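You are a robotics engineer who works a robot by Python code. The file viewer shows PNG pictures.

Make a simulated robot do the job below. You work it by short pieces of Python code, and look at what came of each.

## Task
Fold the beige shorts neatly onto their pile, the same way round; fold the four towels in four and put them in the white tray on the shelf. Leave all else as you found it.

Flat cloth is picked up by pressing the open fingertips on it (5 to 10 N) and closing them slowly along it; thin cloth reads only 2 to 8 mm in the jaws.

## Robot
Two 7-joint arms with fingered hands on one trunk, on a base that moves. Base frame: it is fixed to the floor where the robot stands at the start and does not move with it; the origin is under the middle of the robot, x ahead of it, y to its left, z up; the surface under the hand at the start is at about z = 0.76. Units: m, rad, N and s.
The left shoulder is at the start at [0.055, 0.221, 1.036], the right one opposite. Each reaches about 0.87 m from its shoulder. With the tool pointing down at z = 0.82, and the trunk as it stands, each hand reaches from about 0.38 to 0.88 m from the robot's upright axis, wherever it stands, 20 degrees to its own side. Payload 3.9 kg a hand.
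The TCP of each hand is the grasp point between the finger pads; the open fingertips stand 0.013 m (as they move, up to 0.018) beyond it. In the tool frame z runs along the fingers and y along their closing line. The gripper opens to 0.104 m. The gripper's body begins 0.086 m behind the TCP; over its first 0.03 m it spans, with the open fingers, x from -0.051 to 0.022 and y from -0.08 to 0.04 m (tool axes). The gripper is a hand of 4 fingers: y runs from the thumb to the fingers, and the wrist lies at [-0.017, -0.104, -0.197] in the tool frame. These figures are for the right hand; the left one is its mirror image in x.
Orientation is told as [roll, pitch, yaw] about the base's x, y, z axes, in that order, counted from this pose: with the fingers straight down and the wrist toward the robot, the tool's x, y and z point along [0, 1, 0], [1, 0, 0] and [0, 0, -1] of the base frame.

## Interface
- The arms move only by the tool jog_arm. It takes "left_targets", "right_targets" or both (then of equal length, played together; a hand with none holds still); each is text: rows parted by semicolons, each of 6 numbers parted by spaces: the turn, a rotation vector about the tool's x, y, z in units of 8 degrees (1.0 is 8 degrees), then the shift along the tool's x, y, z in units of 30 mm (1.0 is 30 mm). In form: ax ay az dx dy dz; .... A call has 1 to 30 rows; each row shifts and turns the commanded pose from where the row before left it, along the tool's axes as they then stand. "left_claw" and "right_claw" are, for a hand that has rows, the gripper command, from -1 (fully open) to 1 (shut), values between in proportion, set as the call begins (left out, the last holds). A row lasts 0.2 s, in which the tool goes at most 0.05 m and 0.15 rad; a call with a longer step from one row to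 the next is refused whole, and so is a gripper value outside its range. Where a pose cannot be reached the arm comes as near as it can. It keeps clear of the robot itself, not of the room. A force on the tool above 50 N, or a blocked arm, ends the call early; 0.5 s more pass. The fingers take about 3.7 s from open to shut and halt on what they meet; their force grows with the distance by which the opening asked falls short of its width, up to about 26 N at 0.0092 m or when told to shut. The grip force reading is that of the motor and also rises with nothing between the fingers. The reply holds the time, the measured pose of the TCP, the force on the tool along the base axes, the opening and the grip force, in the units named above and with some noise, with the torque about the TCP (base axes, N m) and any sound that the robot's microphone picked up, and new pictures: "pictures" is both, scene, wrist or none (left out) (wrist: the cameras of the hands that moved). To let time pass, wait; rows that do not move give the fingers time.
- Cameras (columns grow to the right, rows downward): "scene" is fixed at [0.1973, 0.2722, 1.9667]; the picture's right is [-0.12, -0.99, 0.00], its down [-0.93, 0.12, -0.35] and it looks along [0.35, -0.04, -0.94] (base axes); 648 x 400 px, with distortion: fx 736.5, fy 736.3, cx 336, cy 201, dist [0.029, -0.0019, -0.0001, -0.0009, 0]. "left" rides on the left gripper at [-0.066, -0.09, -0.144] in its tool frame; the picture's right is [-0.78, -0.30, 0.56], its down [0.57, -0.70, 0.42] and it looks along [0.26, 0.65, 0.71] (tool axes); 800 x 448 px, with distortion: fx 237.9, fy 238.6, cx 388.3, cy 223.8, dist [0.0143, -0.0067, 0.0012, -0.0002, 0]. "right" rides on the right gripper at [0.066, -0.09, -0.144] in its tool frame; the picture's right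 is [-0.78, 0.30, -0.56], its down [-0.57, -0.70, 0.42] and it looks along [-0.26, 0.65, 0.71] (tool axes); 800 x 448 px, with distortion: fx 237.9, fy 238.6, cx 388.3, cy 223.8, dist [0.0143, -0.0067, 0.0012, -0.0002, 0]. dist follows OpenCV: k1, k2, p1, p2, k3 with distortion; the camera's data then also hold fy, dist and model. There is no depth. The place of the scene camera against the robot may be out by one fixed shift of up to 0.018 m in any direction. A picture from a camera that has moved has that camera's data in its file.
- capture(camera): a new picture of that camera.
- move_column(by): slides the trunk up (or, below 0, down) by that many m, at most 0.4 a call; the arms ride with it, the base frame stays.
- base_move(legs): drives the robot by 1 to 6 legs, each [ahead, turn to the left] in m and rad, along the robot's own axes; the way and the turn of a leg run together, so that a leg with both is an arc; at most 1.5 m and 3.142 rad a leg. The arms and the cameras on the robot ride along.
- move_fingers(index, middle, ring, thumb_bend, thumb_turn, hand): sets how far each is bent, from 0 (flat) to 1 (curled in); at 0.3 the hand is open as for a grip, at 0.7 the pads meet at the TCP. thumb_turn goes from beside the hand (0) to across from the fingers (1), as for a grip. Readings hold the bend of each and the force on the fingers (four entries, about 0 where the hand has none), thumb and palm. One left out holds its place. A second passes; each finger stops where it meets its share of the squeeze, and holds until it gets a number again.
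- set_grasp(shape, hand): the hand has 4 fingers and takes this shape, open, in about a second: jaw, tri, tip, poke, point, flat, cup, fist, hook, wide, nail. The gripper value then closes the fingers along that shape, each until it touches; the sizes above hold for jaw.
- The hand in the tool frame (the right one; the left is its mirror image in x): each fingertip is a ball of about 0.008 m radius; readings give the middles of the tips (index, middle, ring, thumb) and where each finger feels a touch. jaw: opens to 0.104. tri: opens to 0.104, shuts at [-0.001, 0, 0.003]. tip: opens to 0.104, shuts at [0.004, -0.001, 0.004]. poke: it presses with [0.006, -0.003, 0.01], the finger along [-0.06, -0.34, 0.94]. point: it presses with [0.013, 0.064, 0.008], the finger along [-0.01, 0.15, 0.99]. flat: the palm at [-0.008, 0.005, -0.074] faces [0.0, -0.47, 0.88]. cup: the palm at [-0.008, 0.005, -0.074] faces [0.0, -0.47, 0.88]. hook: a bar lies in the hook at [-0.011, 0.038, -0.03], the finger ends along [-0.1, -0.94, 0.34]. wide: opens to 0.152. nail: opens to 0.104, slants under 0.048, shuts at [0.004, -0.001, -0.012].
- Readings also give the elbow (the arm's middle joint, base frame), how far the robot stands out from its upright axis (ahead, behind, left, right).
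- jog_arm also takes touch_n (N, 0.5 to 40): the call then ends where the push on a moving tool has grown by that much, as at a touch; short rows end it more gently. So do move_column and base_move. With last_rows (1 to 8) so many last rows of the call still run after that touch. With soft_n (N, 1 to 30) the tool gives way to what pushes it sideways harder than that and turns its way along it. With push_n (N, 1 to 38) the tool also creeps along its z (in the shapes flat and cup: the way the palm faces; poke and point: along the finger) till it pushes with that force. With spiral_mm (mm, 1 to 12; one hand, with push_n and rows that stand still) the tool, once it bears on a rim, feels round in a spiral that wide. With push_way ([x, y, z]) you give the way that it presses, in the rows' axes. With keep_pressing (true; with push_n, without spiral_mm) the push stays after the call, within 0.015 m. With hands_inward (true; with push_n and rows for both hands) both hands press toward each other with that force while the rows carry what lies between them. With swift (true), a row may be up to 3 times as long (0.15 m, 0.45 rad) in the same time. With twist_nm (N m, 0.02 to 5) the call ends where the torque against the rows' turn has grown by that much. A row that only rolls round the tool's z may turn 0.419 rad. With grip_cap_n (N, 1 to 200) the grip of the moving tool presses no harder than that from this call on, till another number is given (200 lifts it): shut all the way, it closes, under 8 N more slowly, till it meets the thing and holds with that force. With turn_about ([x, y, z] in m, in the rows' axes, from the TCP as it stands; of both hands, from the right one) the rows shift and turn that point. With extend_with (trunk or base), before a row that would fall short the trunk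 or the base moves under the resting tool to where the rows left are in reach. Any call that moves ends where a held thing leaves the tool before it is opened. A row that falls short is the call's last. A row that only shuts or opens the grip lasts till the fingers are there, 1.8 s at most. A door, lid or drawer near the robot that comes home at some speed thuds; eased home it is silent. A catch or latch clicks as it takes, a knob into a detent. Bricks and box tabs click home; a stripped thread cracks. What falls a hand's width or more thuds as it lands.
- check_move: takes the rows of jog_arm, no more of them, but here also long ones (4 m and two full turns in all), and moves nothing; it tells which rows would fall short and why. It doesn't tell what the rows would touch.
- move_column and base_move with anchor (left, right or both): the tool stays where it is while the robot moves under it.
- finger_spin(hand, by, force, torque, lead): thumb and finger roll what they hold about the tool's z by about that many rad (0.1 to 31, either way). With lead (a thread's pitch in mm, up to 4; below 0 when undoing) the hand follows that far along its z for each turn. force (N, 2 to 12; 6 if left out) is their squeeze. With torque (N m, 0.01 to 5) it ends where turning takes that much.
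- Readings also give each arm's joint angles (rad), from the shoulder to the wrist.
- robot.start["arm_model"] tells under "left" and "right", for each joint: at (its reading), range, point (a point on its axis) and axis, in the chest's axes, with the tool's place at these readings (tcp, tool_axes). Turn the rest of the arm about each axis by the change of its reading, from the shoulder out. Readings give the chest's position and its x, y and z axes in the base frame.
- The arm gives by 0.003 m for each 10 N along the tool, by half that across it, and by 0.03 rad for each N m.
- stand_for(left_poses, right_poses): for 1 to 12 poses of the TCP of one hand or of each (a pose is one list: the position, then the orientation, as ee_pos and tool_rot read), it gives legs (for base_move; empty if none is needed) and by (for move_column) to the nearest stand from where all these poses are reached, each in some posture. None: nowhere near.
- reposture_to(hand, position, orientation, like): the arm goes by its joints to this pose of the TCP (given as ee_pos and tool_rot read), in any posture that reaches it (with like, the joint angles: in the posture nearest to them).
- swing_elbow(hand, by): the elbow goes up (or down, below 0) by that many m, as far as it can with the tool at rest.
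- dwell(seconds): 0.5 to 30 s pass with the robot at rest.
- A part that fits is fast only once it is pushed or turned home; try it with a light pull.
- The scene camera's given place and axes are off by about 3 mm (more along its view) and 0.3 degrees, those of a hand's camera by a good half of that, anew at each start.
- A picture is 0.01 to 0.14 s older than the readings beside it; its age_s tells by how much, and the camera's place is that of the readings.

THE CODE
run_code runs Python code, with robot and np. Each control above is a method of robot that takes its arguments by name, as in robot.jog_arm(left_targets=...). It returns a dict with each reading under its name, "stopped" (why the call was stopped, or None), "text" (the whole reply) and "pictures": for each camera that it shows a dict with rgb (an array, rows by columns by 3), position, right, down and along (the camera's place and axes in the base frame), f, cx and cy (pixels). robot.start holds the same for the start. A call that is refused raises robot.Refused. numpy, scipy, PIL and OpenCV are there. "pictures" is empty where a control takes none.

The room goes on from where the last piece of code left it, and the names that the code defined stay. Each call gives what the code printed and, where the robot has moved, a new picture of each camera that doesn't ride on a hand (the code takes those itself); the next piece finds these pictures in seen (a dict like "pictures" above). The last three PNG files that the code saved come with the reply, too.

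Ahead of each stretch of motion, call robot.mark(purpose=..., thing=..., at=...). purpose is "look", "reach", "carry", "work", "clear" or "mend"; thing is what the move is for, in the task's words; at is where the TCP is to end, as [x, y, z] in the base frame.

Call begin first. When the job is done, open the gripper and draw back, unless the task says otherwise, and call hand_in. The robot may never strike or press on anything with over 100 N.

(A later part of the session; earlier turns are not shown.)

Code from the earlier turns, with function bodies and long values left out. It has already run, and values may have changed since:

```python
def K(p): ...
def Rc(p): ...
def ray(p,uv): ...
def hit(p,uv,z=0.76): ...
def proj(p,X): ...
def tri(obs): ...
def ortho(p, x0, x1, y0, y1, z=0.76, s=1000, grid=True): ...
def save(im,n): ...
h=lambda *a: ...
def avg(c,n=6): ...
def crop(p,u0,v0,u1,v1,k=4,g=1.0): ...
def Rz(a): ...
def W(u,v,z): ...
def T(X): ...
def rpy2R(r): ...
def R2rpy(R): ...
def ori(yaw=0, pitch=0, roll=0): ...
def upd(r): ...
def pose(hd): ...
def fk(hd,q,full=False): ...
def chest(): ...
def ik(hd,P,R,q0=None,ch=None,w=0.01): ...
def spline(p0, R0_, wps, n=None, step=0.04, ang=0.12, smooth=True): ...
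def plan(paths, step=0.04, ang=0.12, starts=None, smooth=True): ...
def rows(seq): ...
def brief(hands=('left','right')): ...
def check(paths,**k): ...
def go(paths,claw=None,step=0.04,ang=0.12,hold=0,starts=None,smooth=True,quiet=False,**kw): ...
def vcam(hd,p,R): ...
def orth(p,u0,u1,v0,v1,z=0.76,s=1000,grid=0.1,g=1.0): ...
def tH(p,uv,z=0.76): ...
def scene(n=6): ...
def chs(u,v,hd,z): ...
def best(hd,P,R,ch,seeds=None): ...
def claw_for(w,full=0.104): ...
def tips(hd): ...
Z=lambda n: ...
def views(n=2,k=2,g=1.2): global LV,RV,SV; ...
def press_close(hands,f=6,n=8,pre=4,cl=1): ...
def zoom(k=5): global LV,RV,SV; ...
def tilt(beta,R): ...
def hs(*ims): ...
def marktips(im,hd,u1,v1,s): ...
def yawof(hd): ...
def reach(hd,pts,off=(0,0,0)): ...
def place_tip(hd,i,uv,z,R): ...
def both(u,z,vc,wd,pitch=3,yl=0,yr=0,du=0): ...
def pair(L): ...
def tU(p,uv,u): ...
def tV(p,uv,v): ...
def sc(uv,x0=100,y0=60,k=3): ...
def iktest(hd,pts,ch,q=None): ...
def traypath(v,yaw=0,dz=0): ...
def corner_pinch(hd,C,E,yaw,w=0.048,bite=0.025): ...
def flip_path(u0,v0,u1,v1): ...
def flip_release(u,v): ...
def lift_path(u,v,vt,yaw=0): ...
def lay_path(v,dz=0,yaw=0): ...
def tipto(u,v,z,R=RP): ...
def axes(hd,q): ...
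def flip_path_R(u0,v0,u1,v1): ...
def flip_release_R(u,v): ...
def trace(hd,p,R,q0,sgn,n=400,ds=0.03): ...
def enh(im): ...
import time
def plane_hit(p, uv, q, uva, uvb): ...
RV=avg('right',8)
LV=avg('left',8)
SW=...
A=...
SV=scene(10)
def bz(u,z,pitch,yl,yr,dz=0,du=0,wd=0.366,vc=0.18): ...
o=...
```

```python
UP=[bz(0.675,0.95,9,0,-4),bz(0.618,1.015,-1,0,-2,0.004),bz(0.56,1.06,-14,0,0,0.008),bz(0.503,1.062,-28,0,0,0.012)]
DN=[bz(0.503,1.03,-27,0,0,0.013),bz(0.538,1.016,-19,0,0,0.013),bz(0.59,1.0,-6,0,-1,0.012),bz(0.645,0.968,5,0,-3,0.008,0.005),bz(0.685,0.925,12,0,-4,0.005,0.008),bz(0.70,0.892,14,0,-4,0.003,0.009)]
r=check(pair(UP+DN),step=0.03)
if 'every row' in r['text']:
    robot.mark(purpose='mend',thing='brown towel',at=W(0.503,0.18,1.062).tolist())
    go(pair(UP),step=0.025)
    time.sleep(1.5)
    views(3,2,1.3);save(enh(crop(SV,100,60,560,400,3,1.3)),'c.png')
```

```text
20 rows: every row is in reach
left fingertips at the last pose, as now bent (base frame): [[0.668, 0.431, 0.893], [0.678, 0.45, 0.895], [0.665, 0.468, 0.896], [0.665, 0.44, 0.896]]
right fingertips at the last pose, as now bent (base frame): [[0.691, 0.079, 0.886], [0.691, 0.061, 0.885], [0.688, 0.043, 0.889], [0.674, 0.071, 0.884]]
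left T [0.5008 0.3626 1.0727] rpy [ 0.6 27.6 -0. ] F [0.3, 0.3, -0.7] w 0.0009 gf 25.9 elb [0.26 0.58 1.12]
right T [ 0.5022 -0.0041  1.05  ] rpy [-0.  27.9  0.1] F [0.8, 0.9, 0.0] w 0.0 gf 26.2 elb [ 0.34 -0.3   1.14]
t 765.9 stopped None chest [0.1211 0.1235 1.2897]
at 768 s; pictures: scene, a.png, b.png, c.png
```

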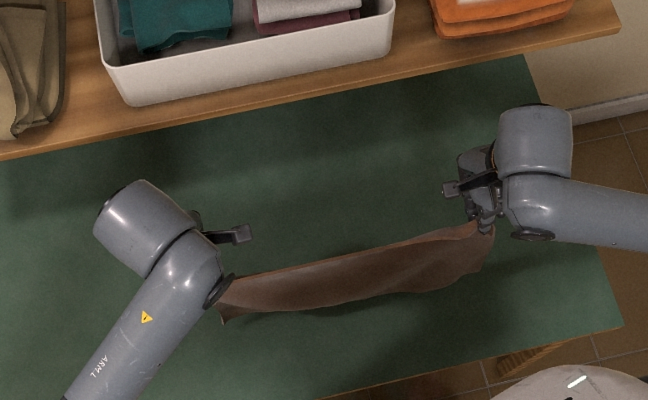

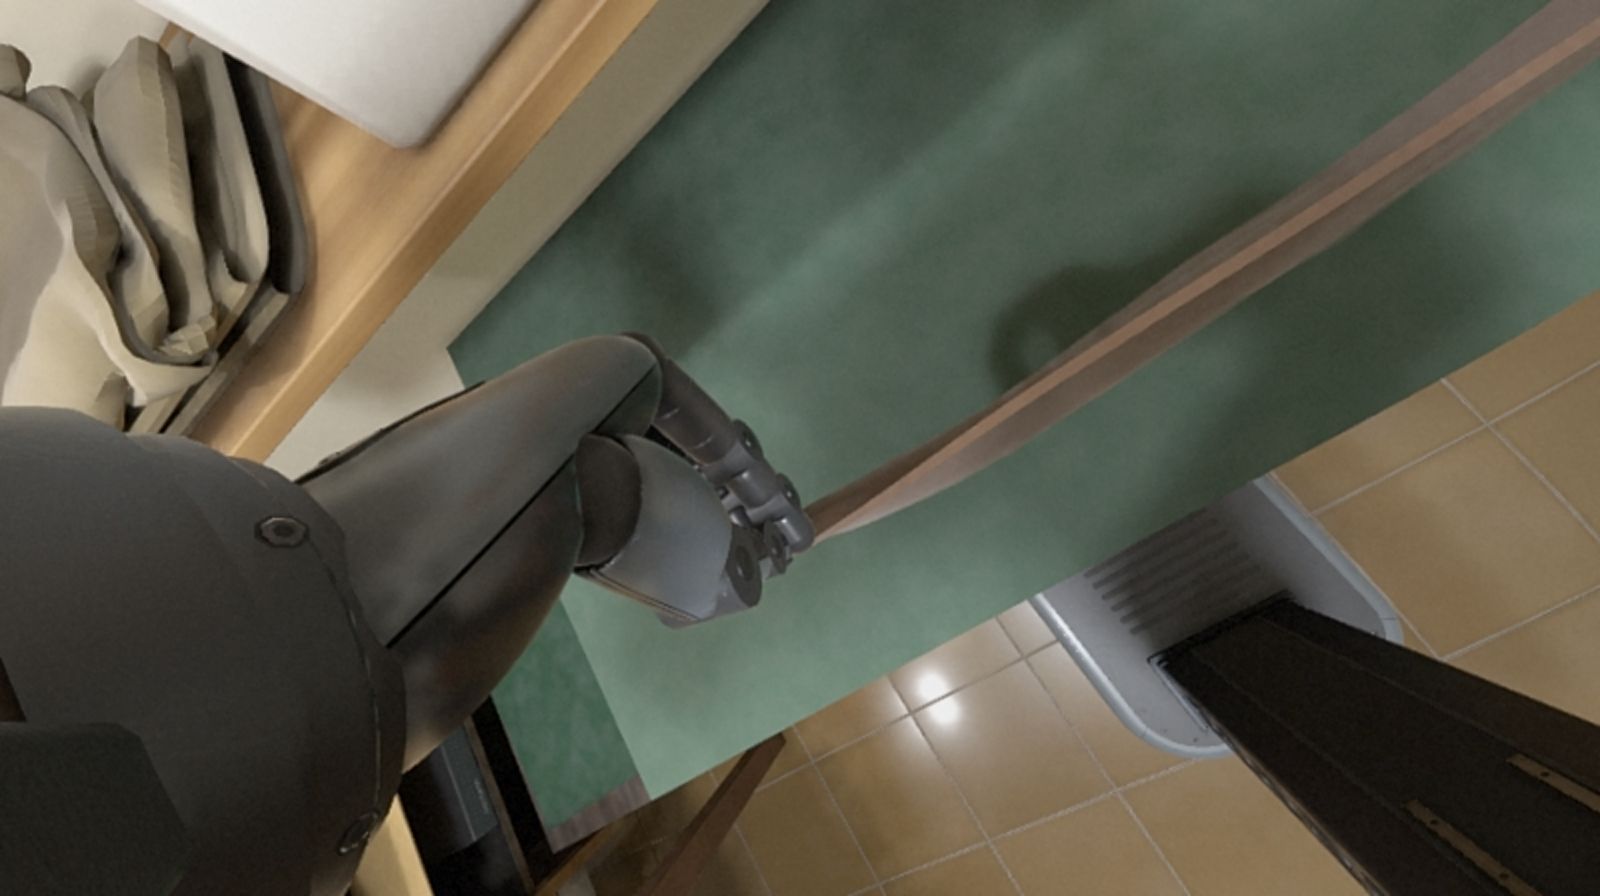

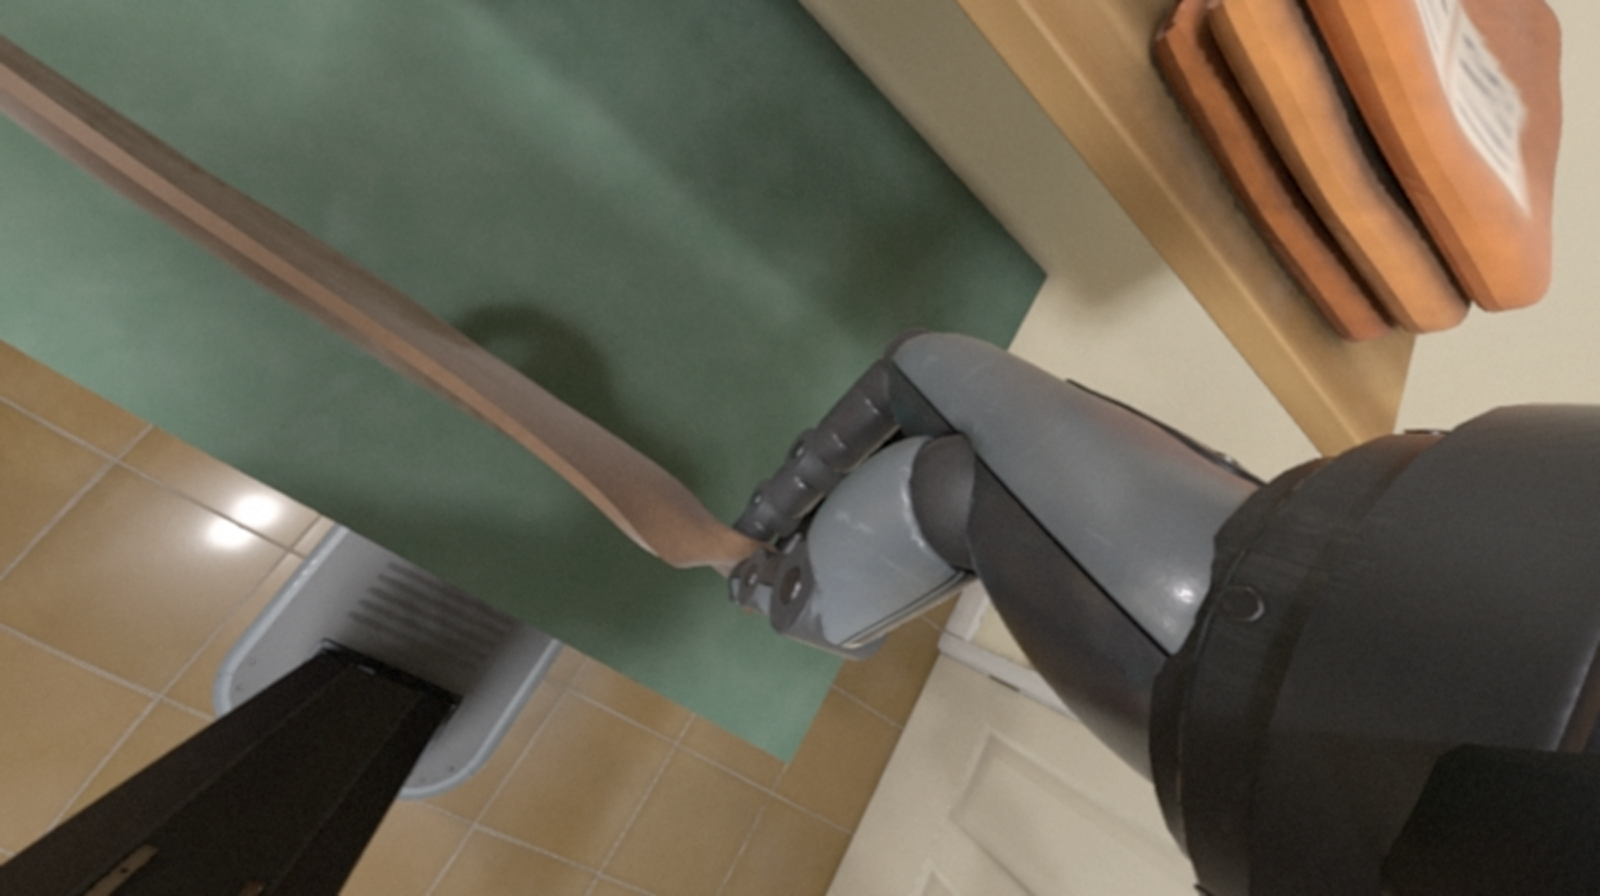

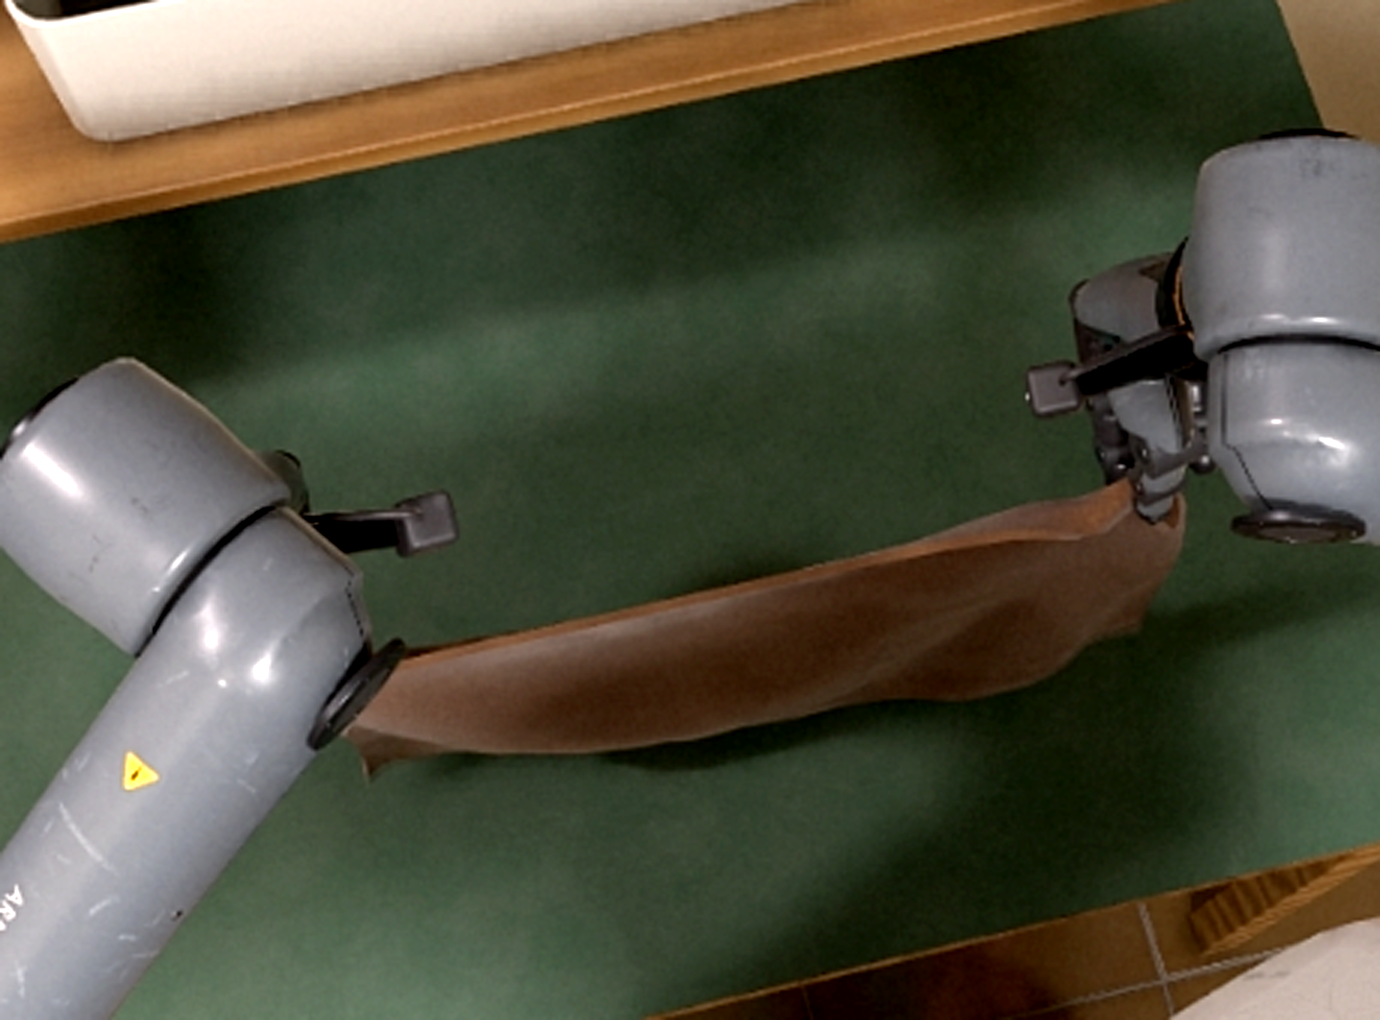

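```python
print(T(LV['position']),T(RV['position']))
for z in (0.765,0.80,0.9):
    print('z',z)
    for uv in [(1060,355),(1180,266),(1300,188),(1450,75)]: print(' L',tH(LV,h(*uv),z))
    for uv in [(20,48),(250,195),(450,325),(600,425)]: print(' R',tH(RV,h(*uv),z))
    for uv in [(368,778),(440,753),(600,750),(800,715),(960,700),(1060,668),(1138,628)]: print(' S',tH(SV,sc(uv),z))
SV=scene(10);save(enh(crop(SV,200,210,510,345,5,1.5)),'c.png')
```

```text
[0.4883 0.2964 1.2407] [0.4912 0.0623 1.218 ]
z 0.765
 L [0.5268 0.1709 0.765 ]
 L [0.5323 0.0623 0.765 ]
 L [ 0.5301 -0.0285  0.765 ]
 L [ 0.536  -0.1398  0.765 ]
 R [0.5198 0.525  0.765 ]
 R [0.5251 0.373  0.765 ]
 R [0.5274 0.2223 0.765 ]
 R [0.5276 0.0833 0.765 ]
 S [0.5224 0.3793 0.765 ]
 S [0.5268 0.3384 0.765 ]
 S [0.508  0.2526 0.765 ]
 S [0.5015 0.1407 0.765 ]
 S [0.4892 0.0523 0.765 ]
 S [ 0.4939 -0.0068  0.765 ]
 S [ 0.5059 -0.056   0.765 ]
z 0.8
 L [0.5239 0.1801 0.8   ]
 L [0.529  0.0795 0.8   ]
 L [ 0.527  -0.0046  0.8   ]
 L [ 0.5325 -0.1077  0.8   ]
 R [0.5176 0.4893 0.8   ]
 R [0.5225 0.349  0.8   ]
 R [0.5246 0.21   0.8   ]
 R [0.5247 0.0817 0.8   ]
 S [0.5142 0.3756 0.8   ]
 S [0.5185 0.3359 0.8   ]
 S [0.5003 0.2526 0.8   ]
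 S [0.494 0.144 0.8  ]
 S [0.482  0.0582 0.8   ]
 S [0.4866 0.0008 0.8   ]
 S [ 0.4982 -0.0469  0.8   ]
z 0.9
 L [0.5158 0.2065 0.9   ]
 L [0.5198 0.1287 0.9   ]
 L [0.5182 0.0637 0.9   ]
 L [ 0.5224 -0.016   0.9   ]
 R [0.5113 0.3871 0.9   ]
 R [0.515  0.2804 0.9   ]
 R [0.5166 0.1747 0.9   ]
 R [0.5167 0.0771 0.9   ]
 S [0.4908 0.3652 0.9   ]
 S [0.4948 0.329  0.9   ]
 S [0.4781 0.2528 0.9   ]
 S [0.4723 0.1535 0.9   ]
 S [0.4614 0.075  0.9   ]
 S [0.4656 0.0225 0.9   ]
 S [ 0.4762 -0.0211  0.9   ]
at 771 s; pictures: c.png
```

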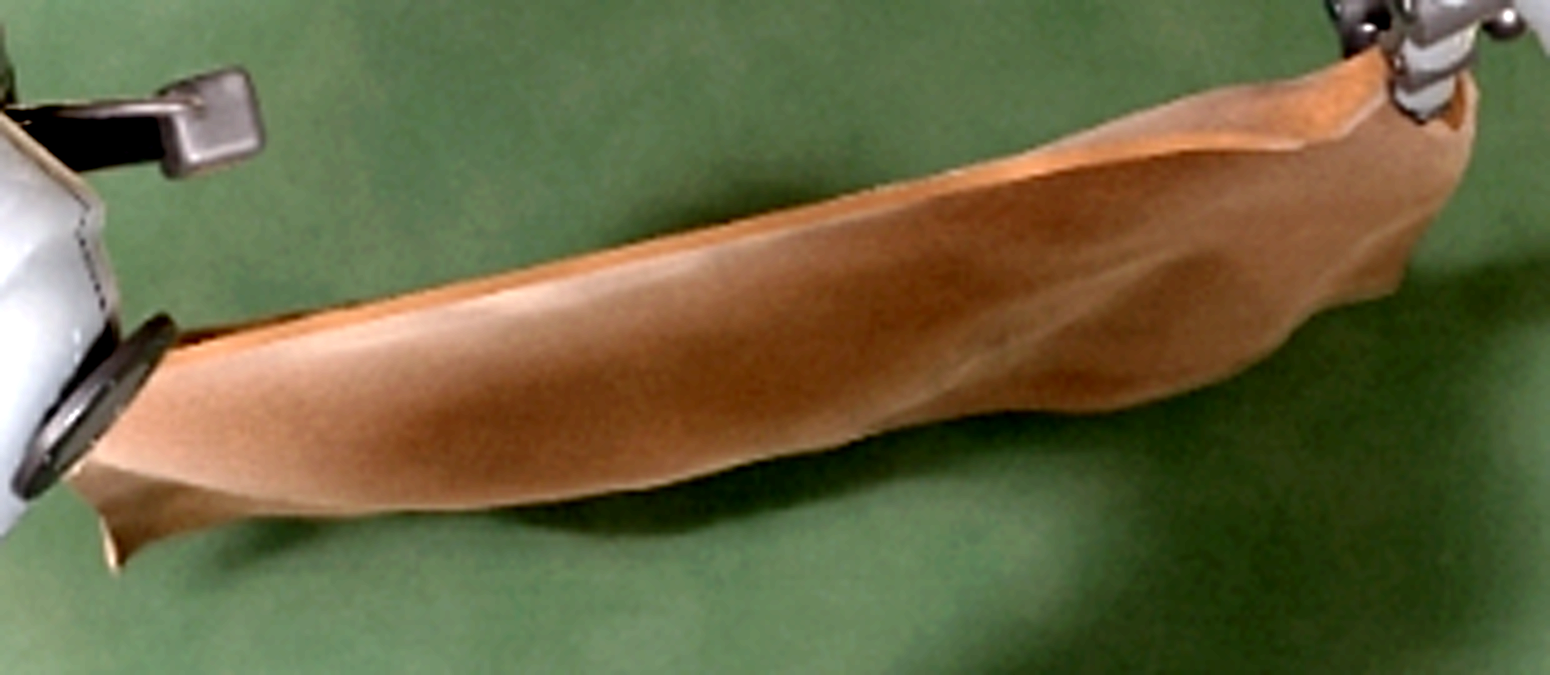

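```python
DN=[bz(0.512,1.034,-25,0,0,0.012),bz(0.555,1.023,-14,0,0,0.012),bz(0.60,1.016,-3,0,-1,0.012),bz(0.637,0.998,4,0,-2,0.011,0.002),bz(0.675,0.966,10,0,-3,0.008,0.006),bz(0.704,0.925,15,0,-4,0.005,0.009),bz(0.716,0.893,16,0,-4,0.003,0.011)]
r=check(pair(DN),step=0.018)
if 'every row' in r['text']:
    robot.mark(purpose='work',thing='brown towel',at=W(0.716,0.18,0.893).tolist())
    go(pair(DN),step=0.018)
    views(3,2,1.3);SV=scene(8);save(enh(orth(SV,0.48,0.75,-0.1,0.42,0.763,2700,0.05,1.4)),'c.png')
```

```text
18 rows: every row is in reach
left fingertips at the last pose, as now bent (base frame): [[0.686, 0.432, 0.895], [0.696, 0.452, 0.896], [0.683, 0.469, 0.897], [0.683, 0.442, 0.897]]
right fingertips at the last pose, as now bent (base frame): [[0.704, 0.081, 0.887], [0.704, 0.063, 0.886], [0.703, 0.045, 0.89], [0.688, 0.074, 0.884]]
left T [0.7279 0.3625 0.8953] rpy [ -0.4 -15.7   0.3] F [0.1, 0.5, -0.4] w 0.0009 gf 25.9 elb [0.26 0.52 1.06]
right T [ 0.7054 -0.0024  0.8894] rpy [ -0.1 -16.   -3.7] F [0.8, 0.0, -0.1] w 0.0 gf 26.0 elb [ 0.33 -0.27  1.09]
t 775.4 stopped None chest [0.1215 0.1238 1.2888]
at 776 s; pictures: scene, a.png, b.png, c.png
```

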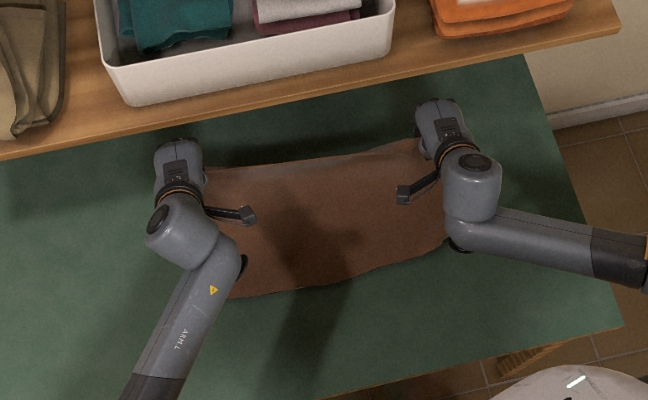

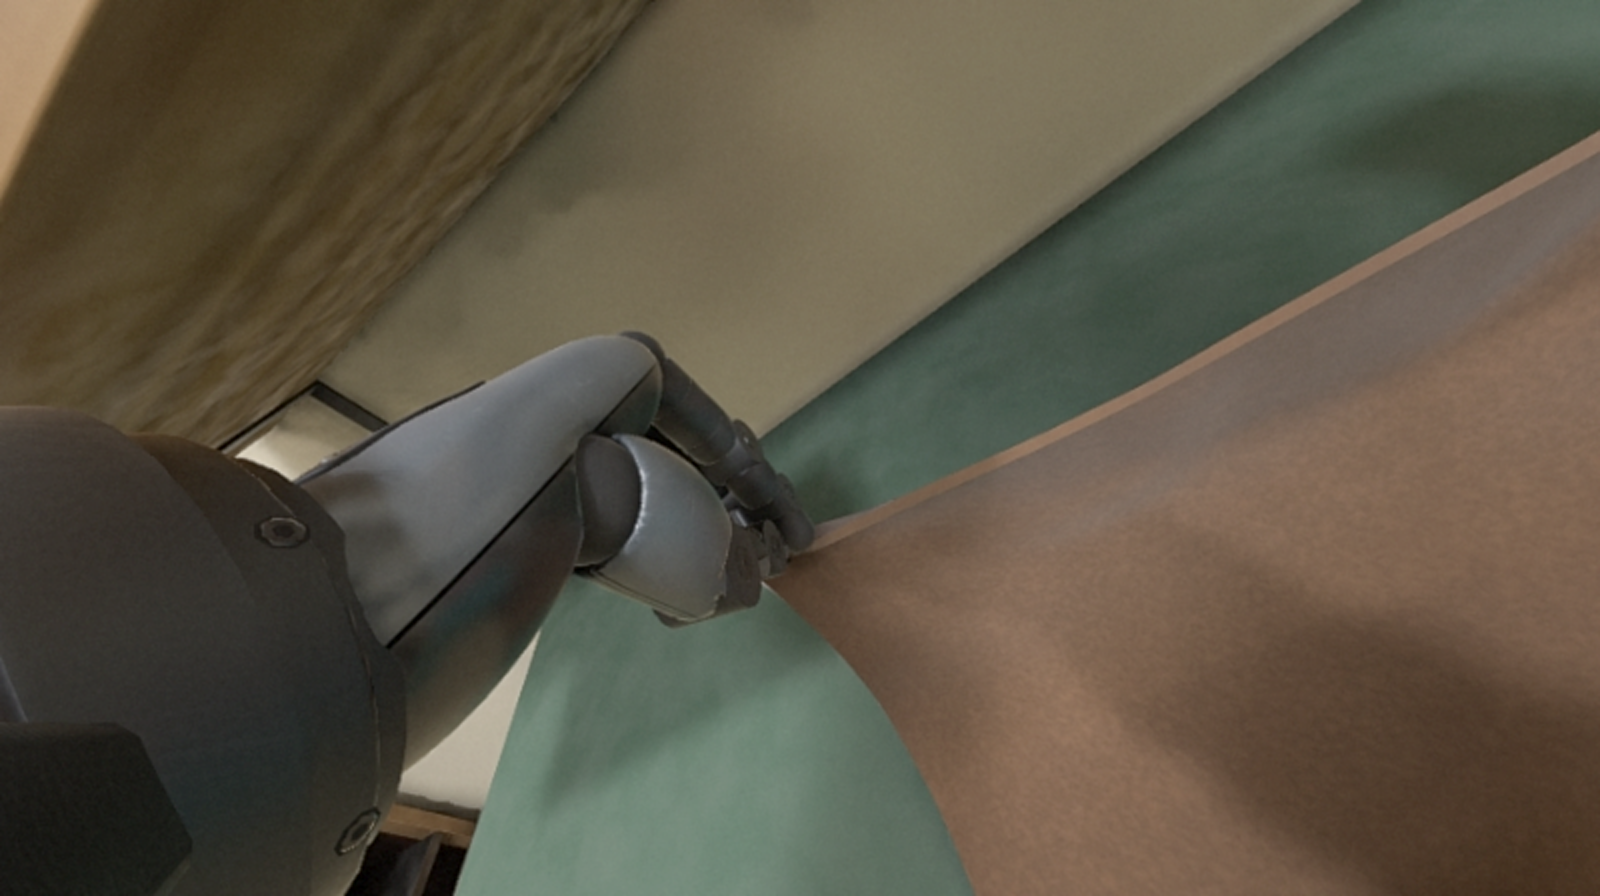

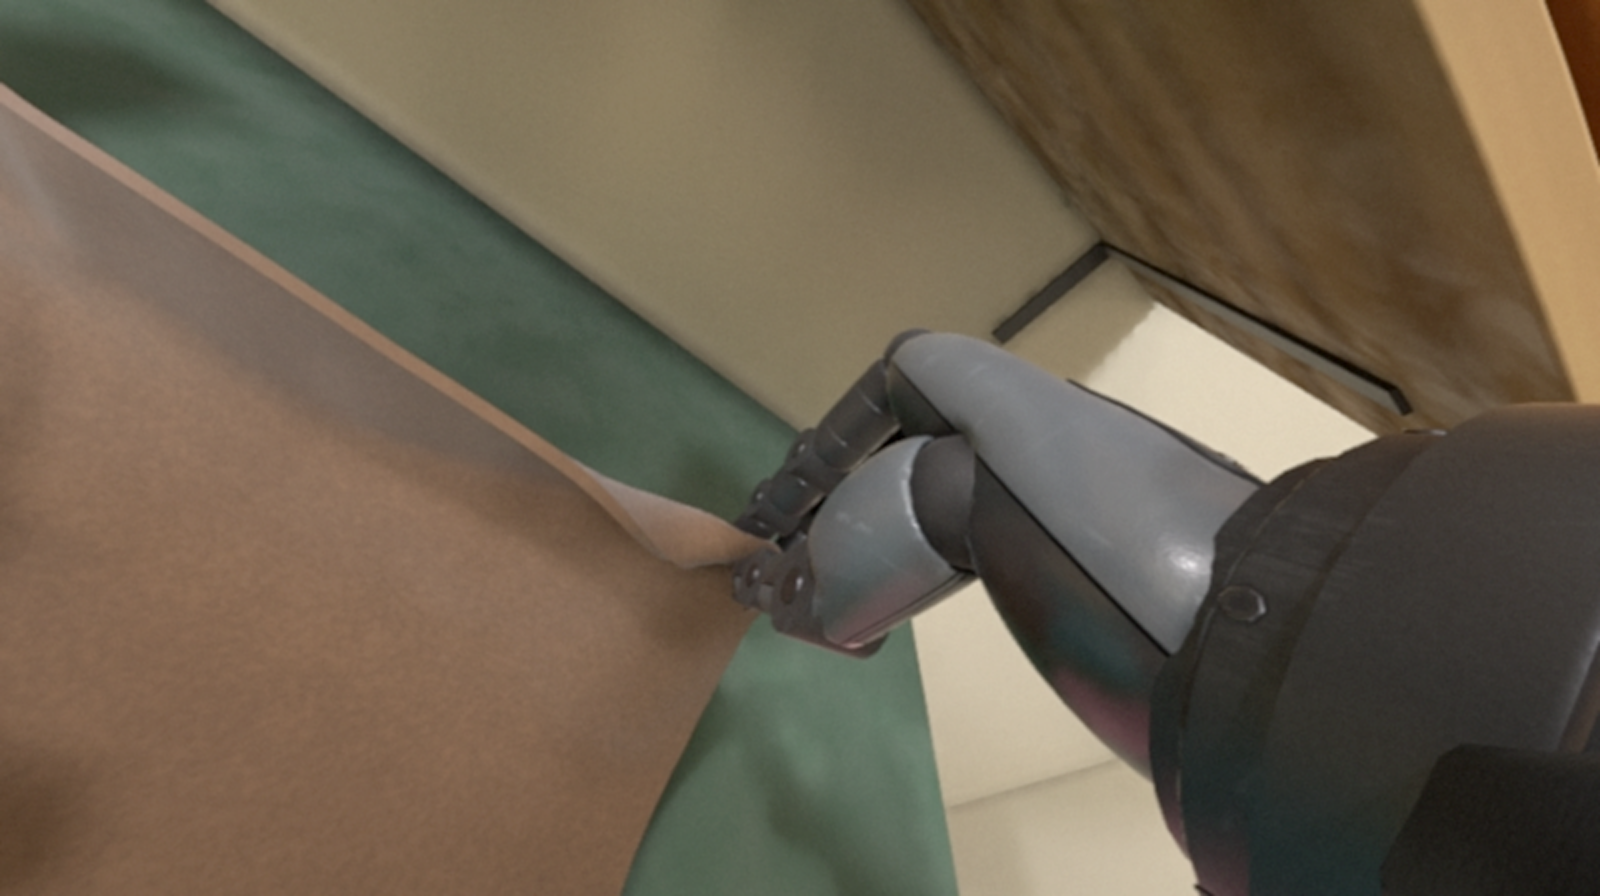

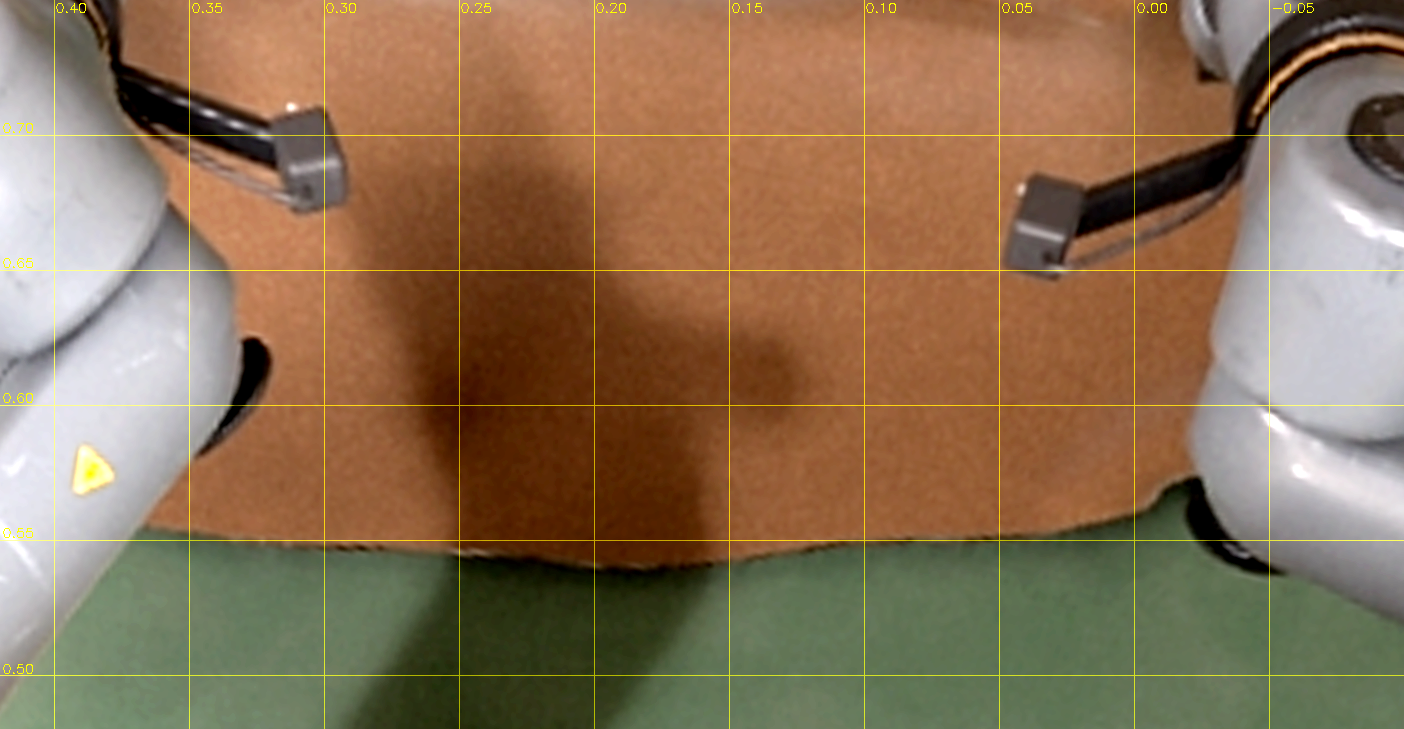

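```python
robot.mark(purpose='work',thing='brown towel',at=W(0.575,0.18,0.797).tolist())
go(pair([bz(0.672,0.876,2,0,-4,0.002,0.008)]),step=0.018)
views(4,2,1.3);SV=scene(8);save(enh(orth(SV,0.48,0.75,-0.1,0.42,0.763,2700,0.05,1.4)),'c.png')
```

```text
left T [0.6798 0.3636 0.8785] rpy [ 0.1 -2.3 -0. ] F [0.5, 0.5, -0.3] w 0.0009 gf 26.4 elb [0.26 0.54 1.08]
right T [ 0.6639 -0.0022  0.8748] rpy [ 0.2 -2.3 -4.4] F [0.7, 0.3, 0.3] w 0.0 gf 26.0 elb [ 0.33 -0.28  1.1 ]
t 776.9 stopped None chest [0.121  0.124  1.2896]
at 777 s; pictures: scene, a.png, b.png, c.png
```

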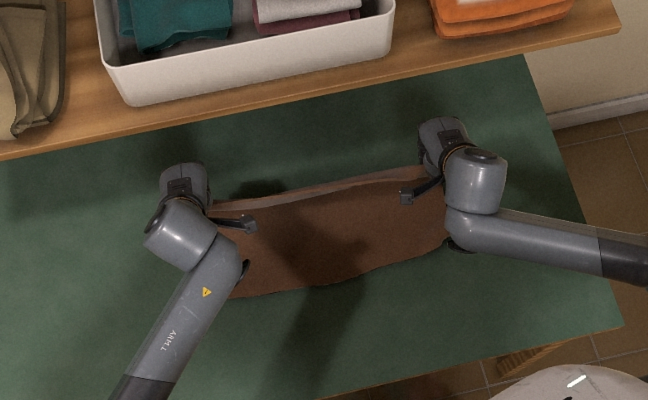

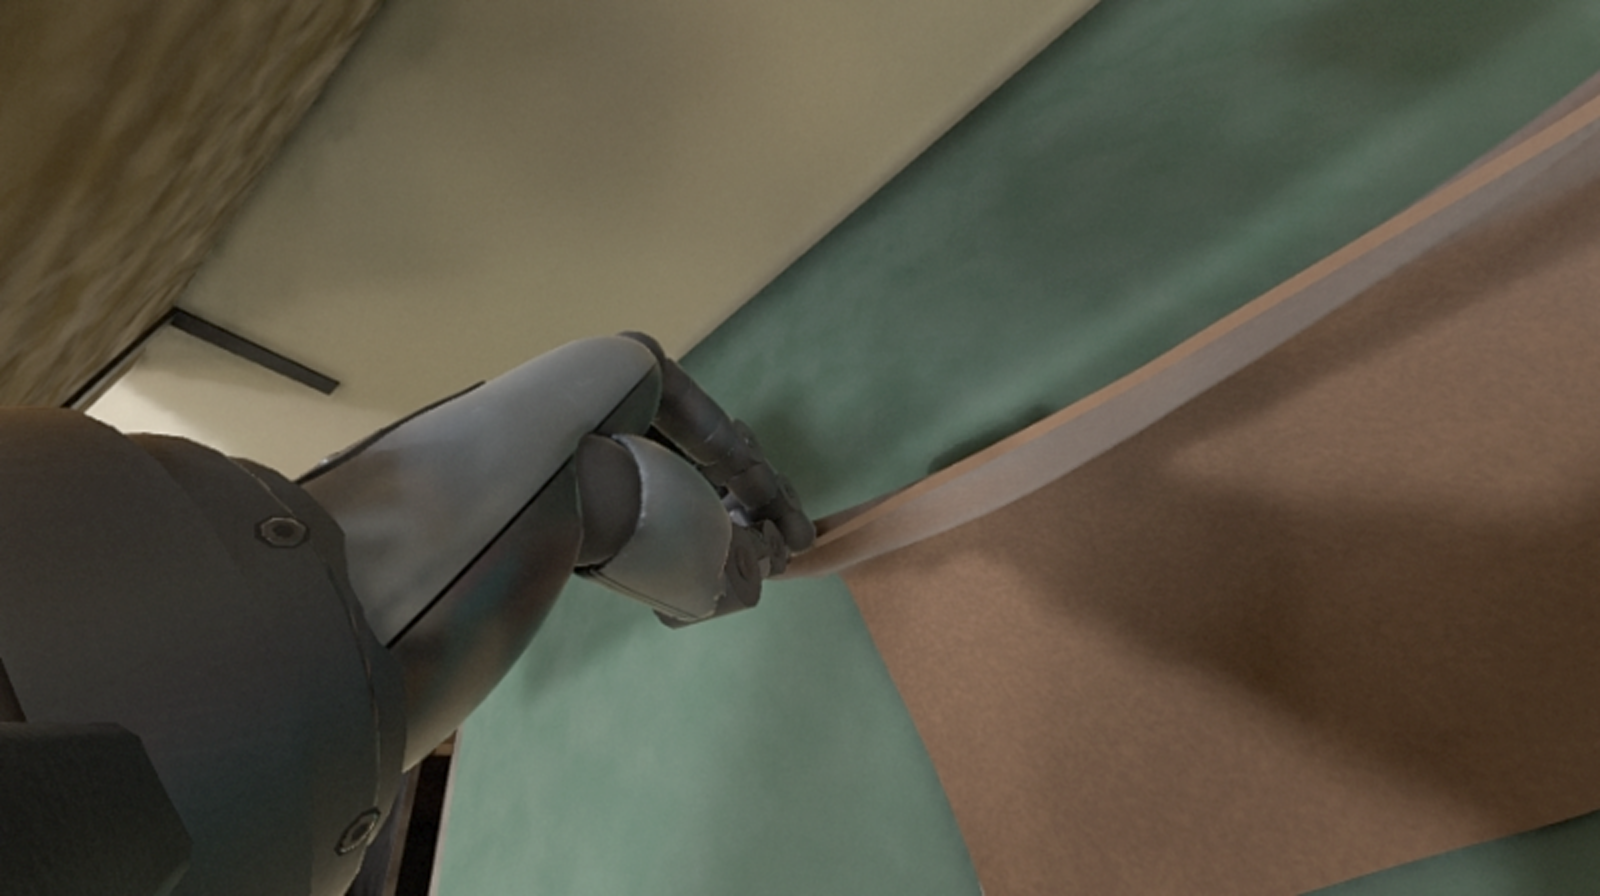

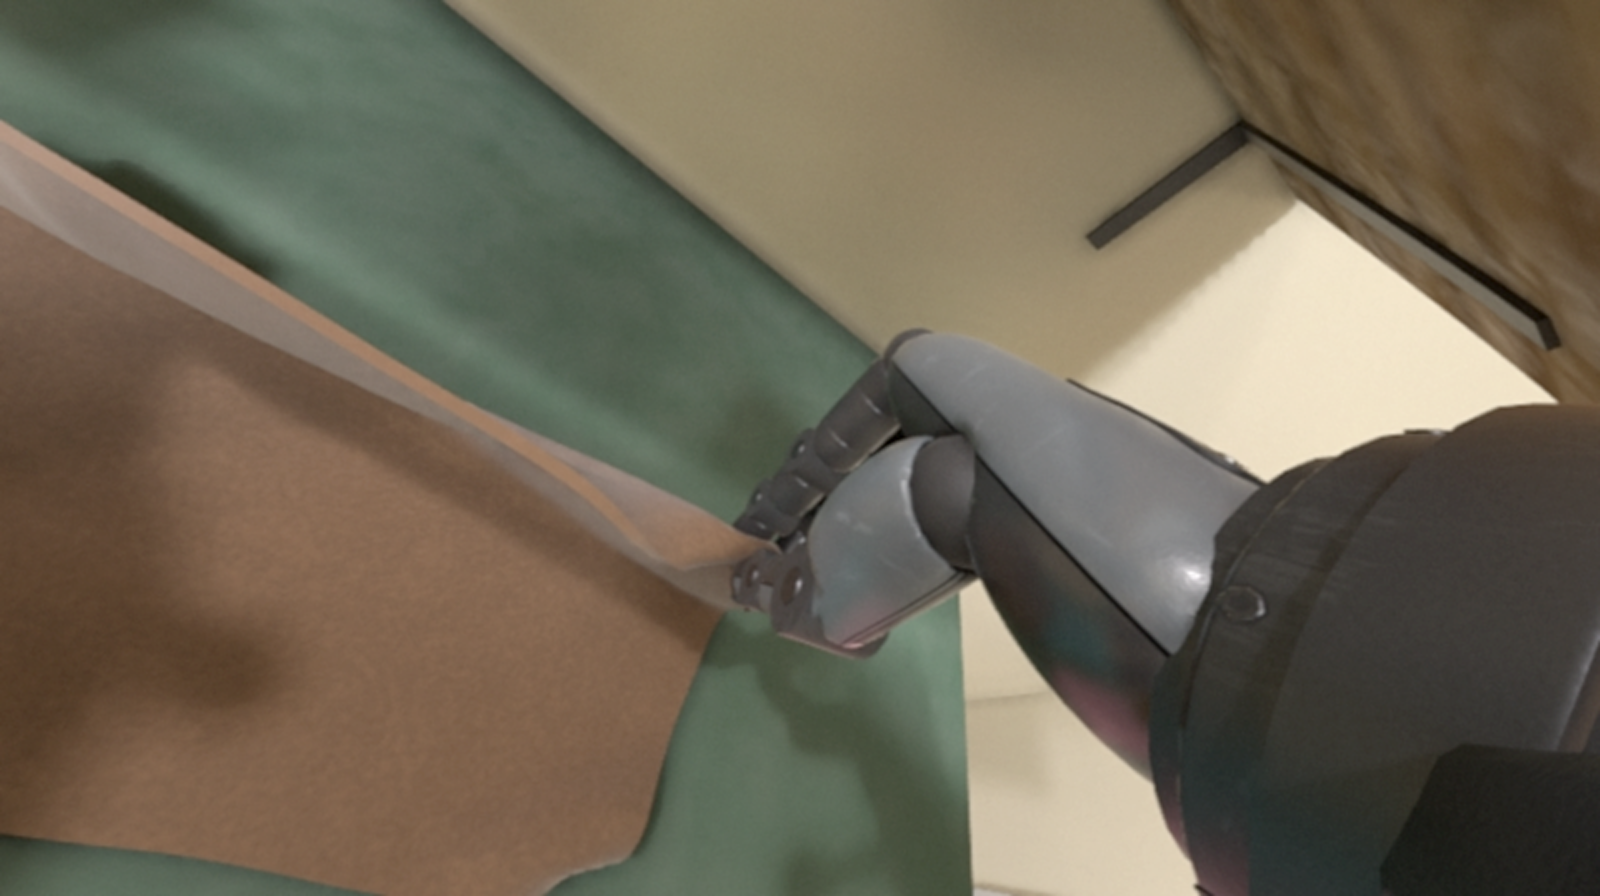

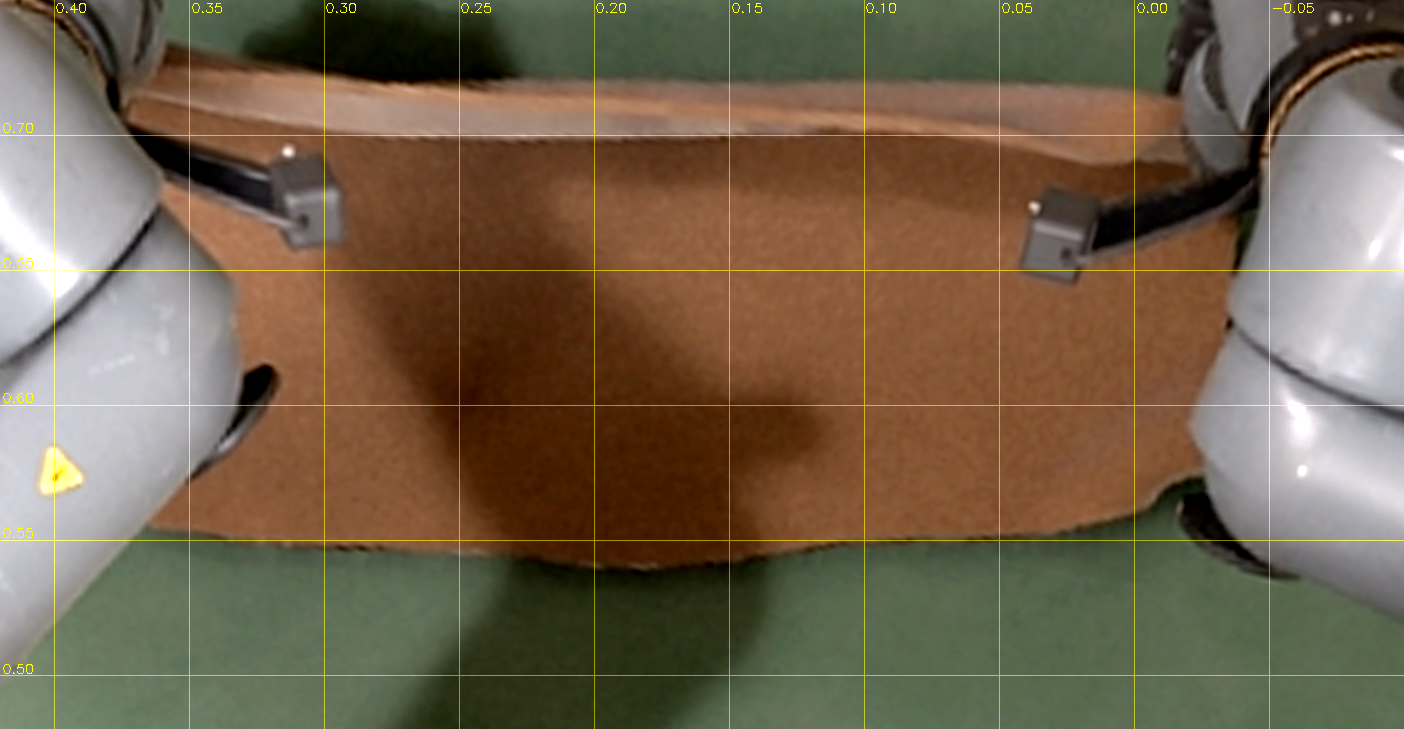

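```python
for uv in [(850,590),(920,735),(983,890),(1300,893),(1595,810)]: print('L',tH(LV,h(*uv),0.762))
for uv in [(700,665),(660,780),(632,855),(560,882),(380,893),(170,853)]: print('R',tH(RV,h(*uv),0.762))
RT=[bz(0.635,0.856,3,0,-3,0,0.005,vc=0.176),bz(0.603,0.83,3,0,-2,0,0.002,vc=0.172),bz(0.585,0.812,3,0,-1,0,0,vc=0.17)]
r=check(pair(RT),step=0.018)
if 'every row' in r['text']:
    go(pair(RT),step=0.018)
    views(4,2,1.3);SV=scene(8);save(enh(orth(SV,0.48,0.75,-0.1,0.42,0.763,2700,0.05,1.4)),'c.png')
```

```text
L [0.7055 0.387  0.762 ]
L [0.6263 0.3832 0.762 ]
L [0.5712 0.3849 0.762 ]
L [0.5459 0.2899 0.762 ]
L [0.5401 0.214  0.762 ]
R [ 0.6493 -0.0374  0.762 ]
R [ 0.5972 -0.0353  0.762 ]
R [ 0.5702 -0.0334  0.762 ]
R [ 0.5571 -0.0081  0.762 ]
R [0.5441 0.0489 0.762 ]
R [0.5422 0.1073 0.762 ]
7 rows: every row is in reach
left fingertips at the last pose, as now bent (base frame): [[0.545, 0.407, 0.81], [0.555, 0.426, 0.809], [0.543, 0.444, 0.812], [0.544, 0.417, 0.813]]
right fingertips at the last pose, as now bent (base frame): [[0.585, 0.057, 0.808], [0.586, 0.039, 0.807], [0.586, 0.021, 0.812], [0.569, 0.047, 0.809]]
left T [0.5839 0.352  0.8118] rpy [-0.1 -3.1 -0. ] F [0.3, 0.6, -0.4] w 0.0009 gf 25.5 elb [0.17 0.54 1.07]
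right T [ 0.5854 -0.0139  0.8119] rpy [-0.  -2.8 -0.6] F [1.3, 0.6, 0.0] w 0.0 gf 26.4 elb [ 0.27 -0.3   1.09]
t 779.0 stopped None chest [0.1209 0.1238 1.2898]
at 779 s; pictures: scene, a.png, b.png, c.png
```

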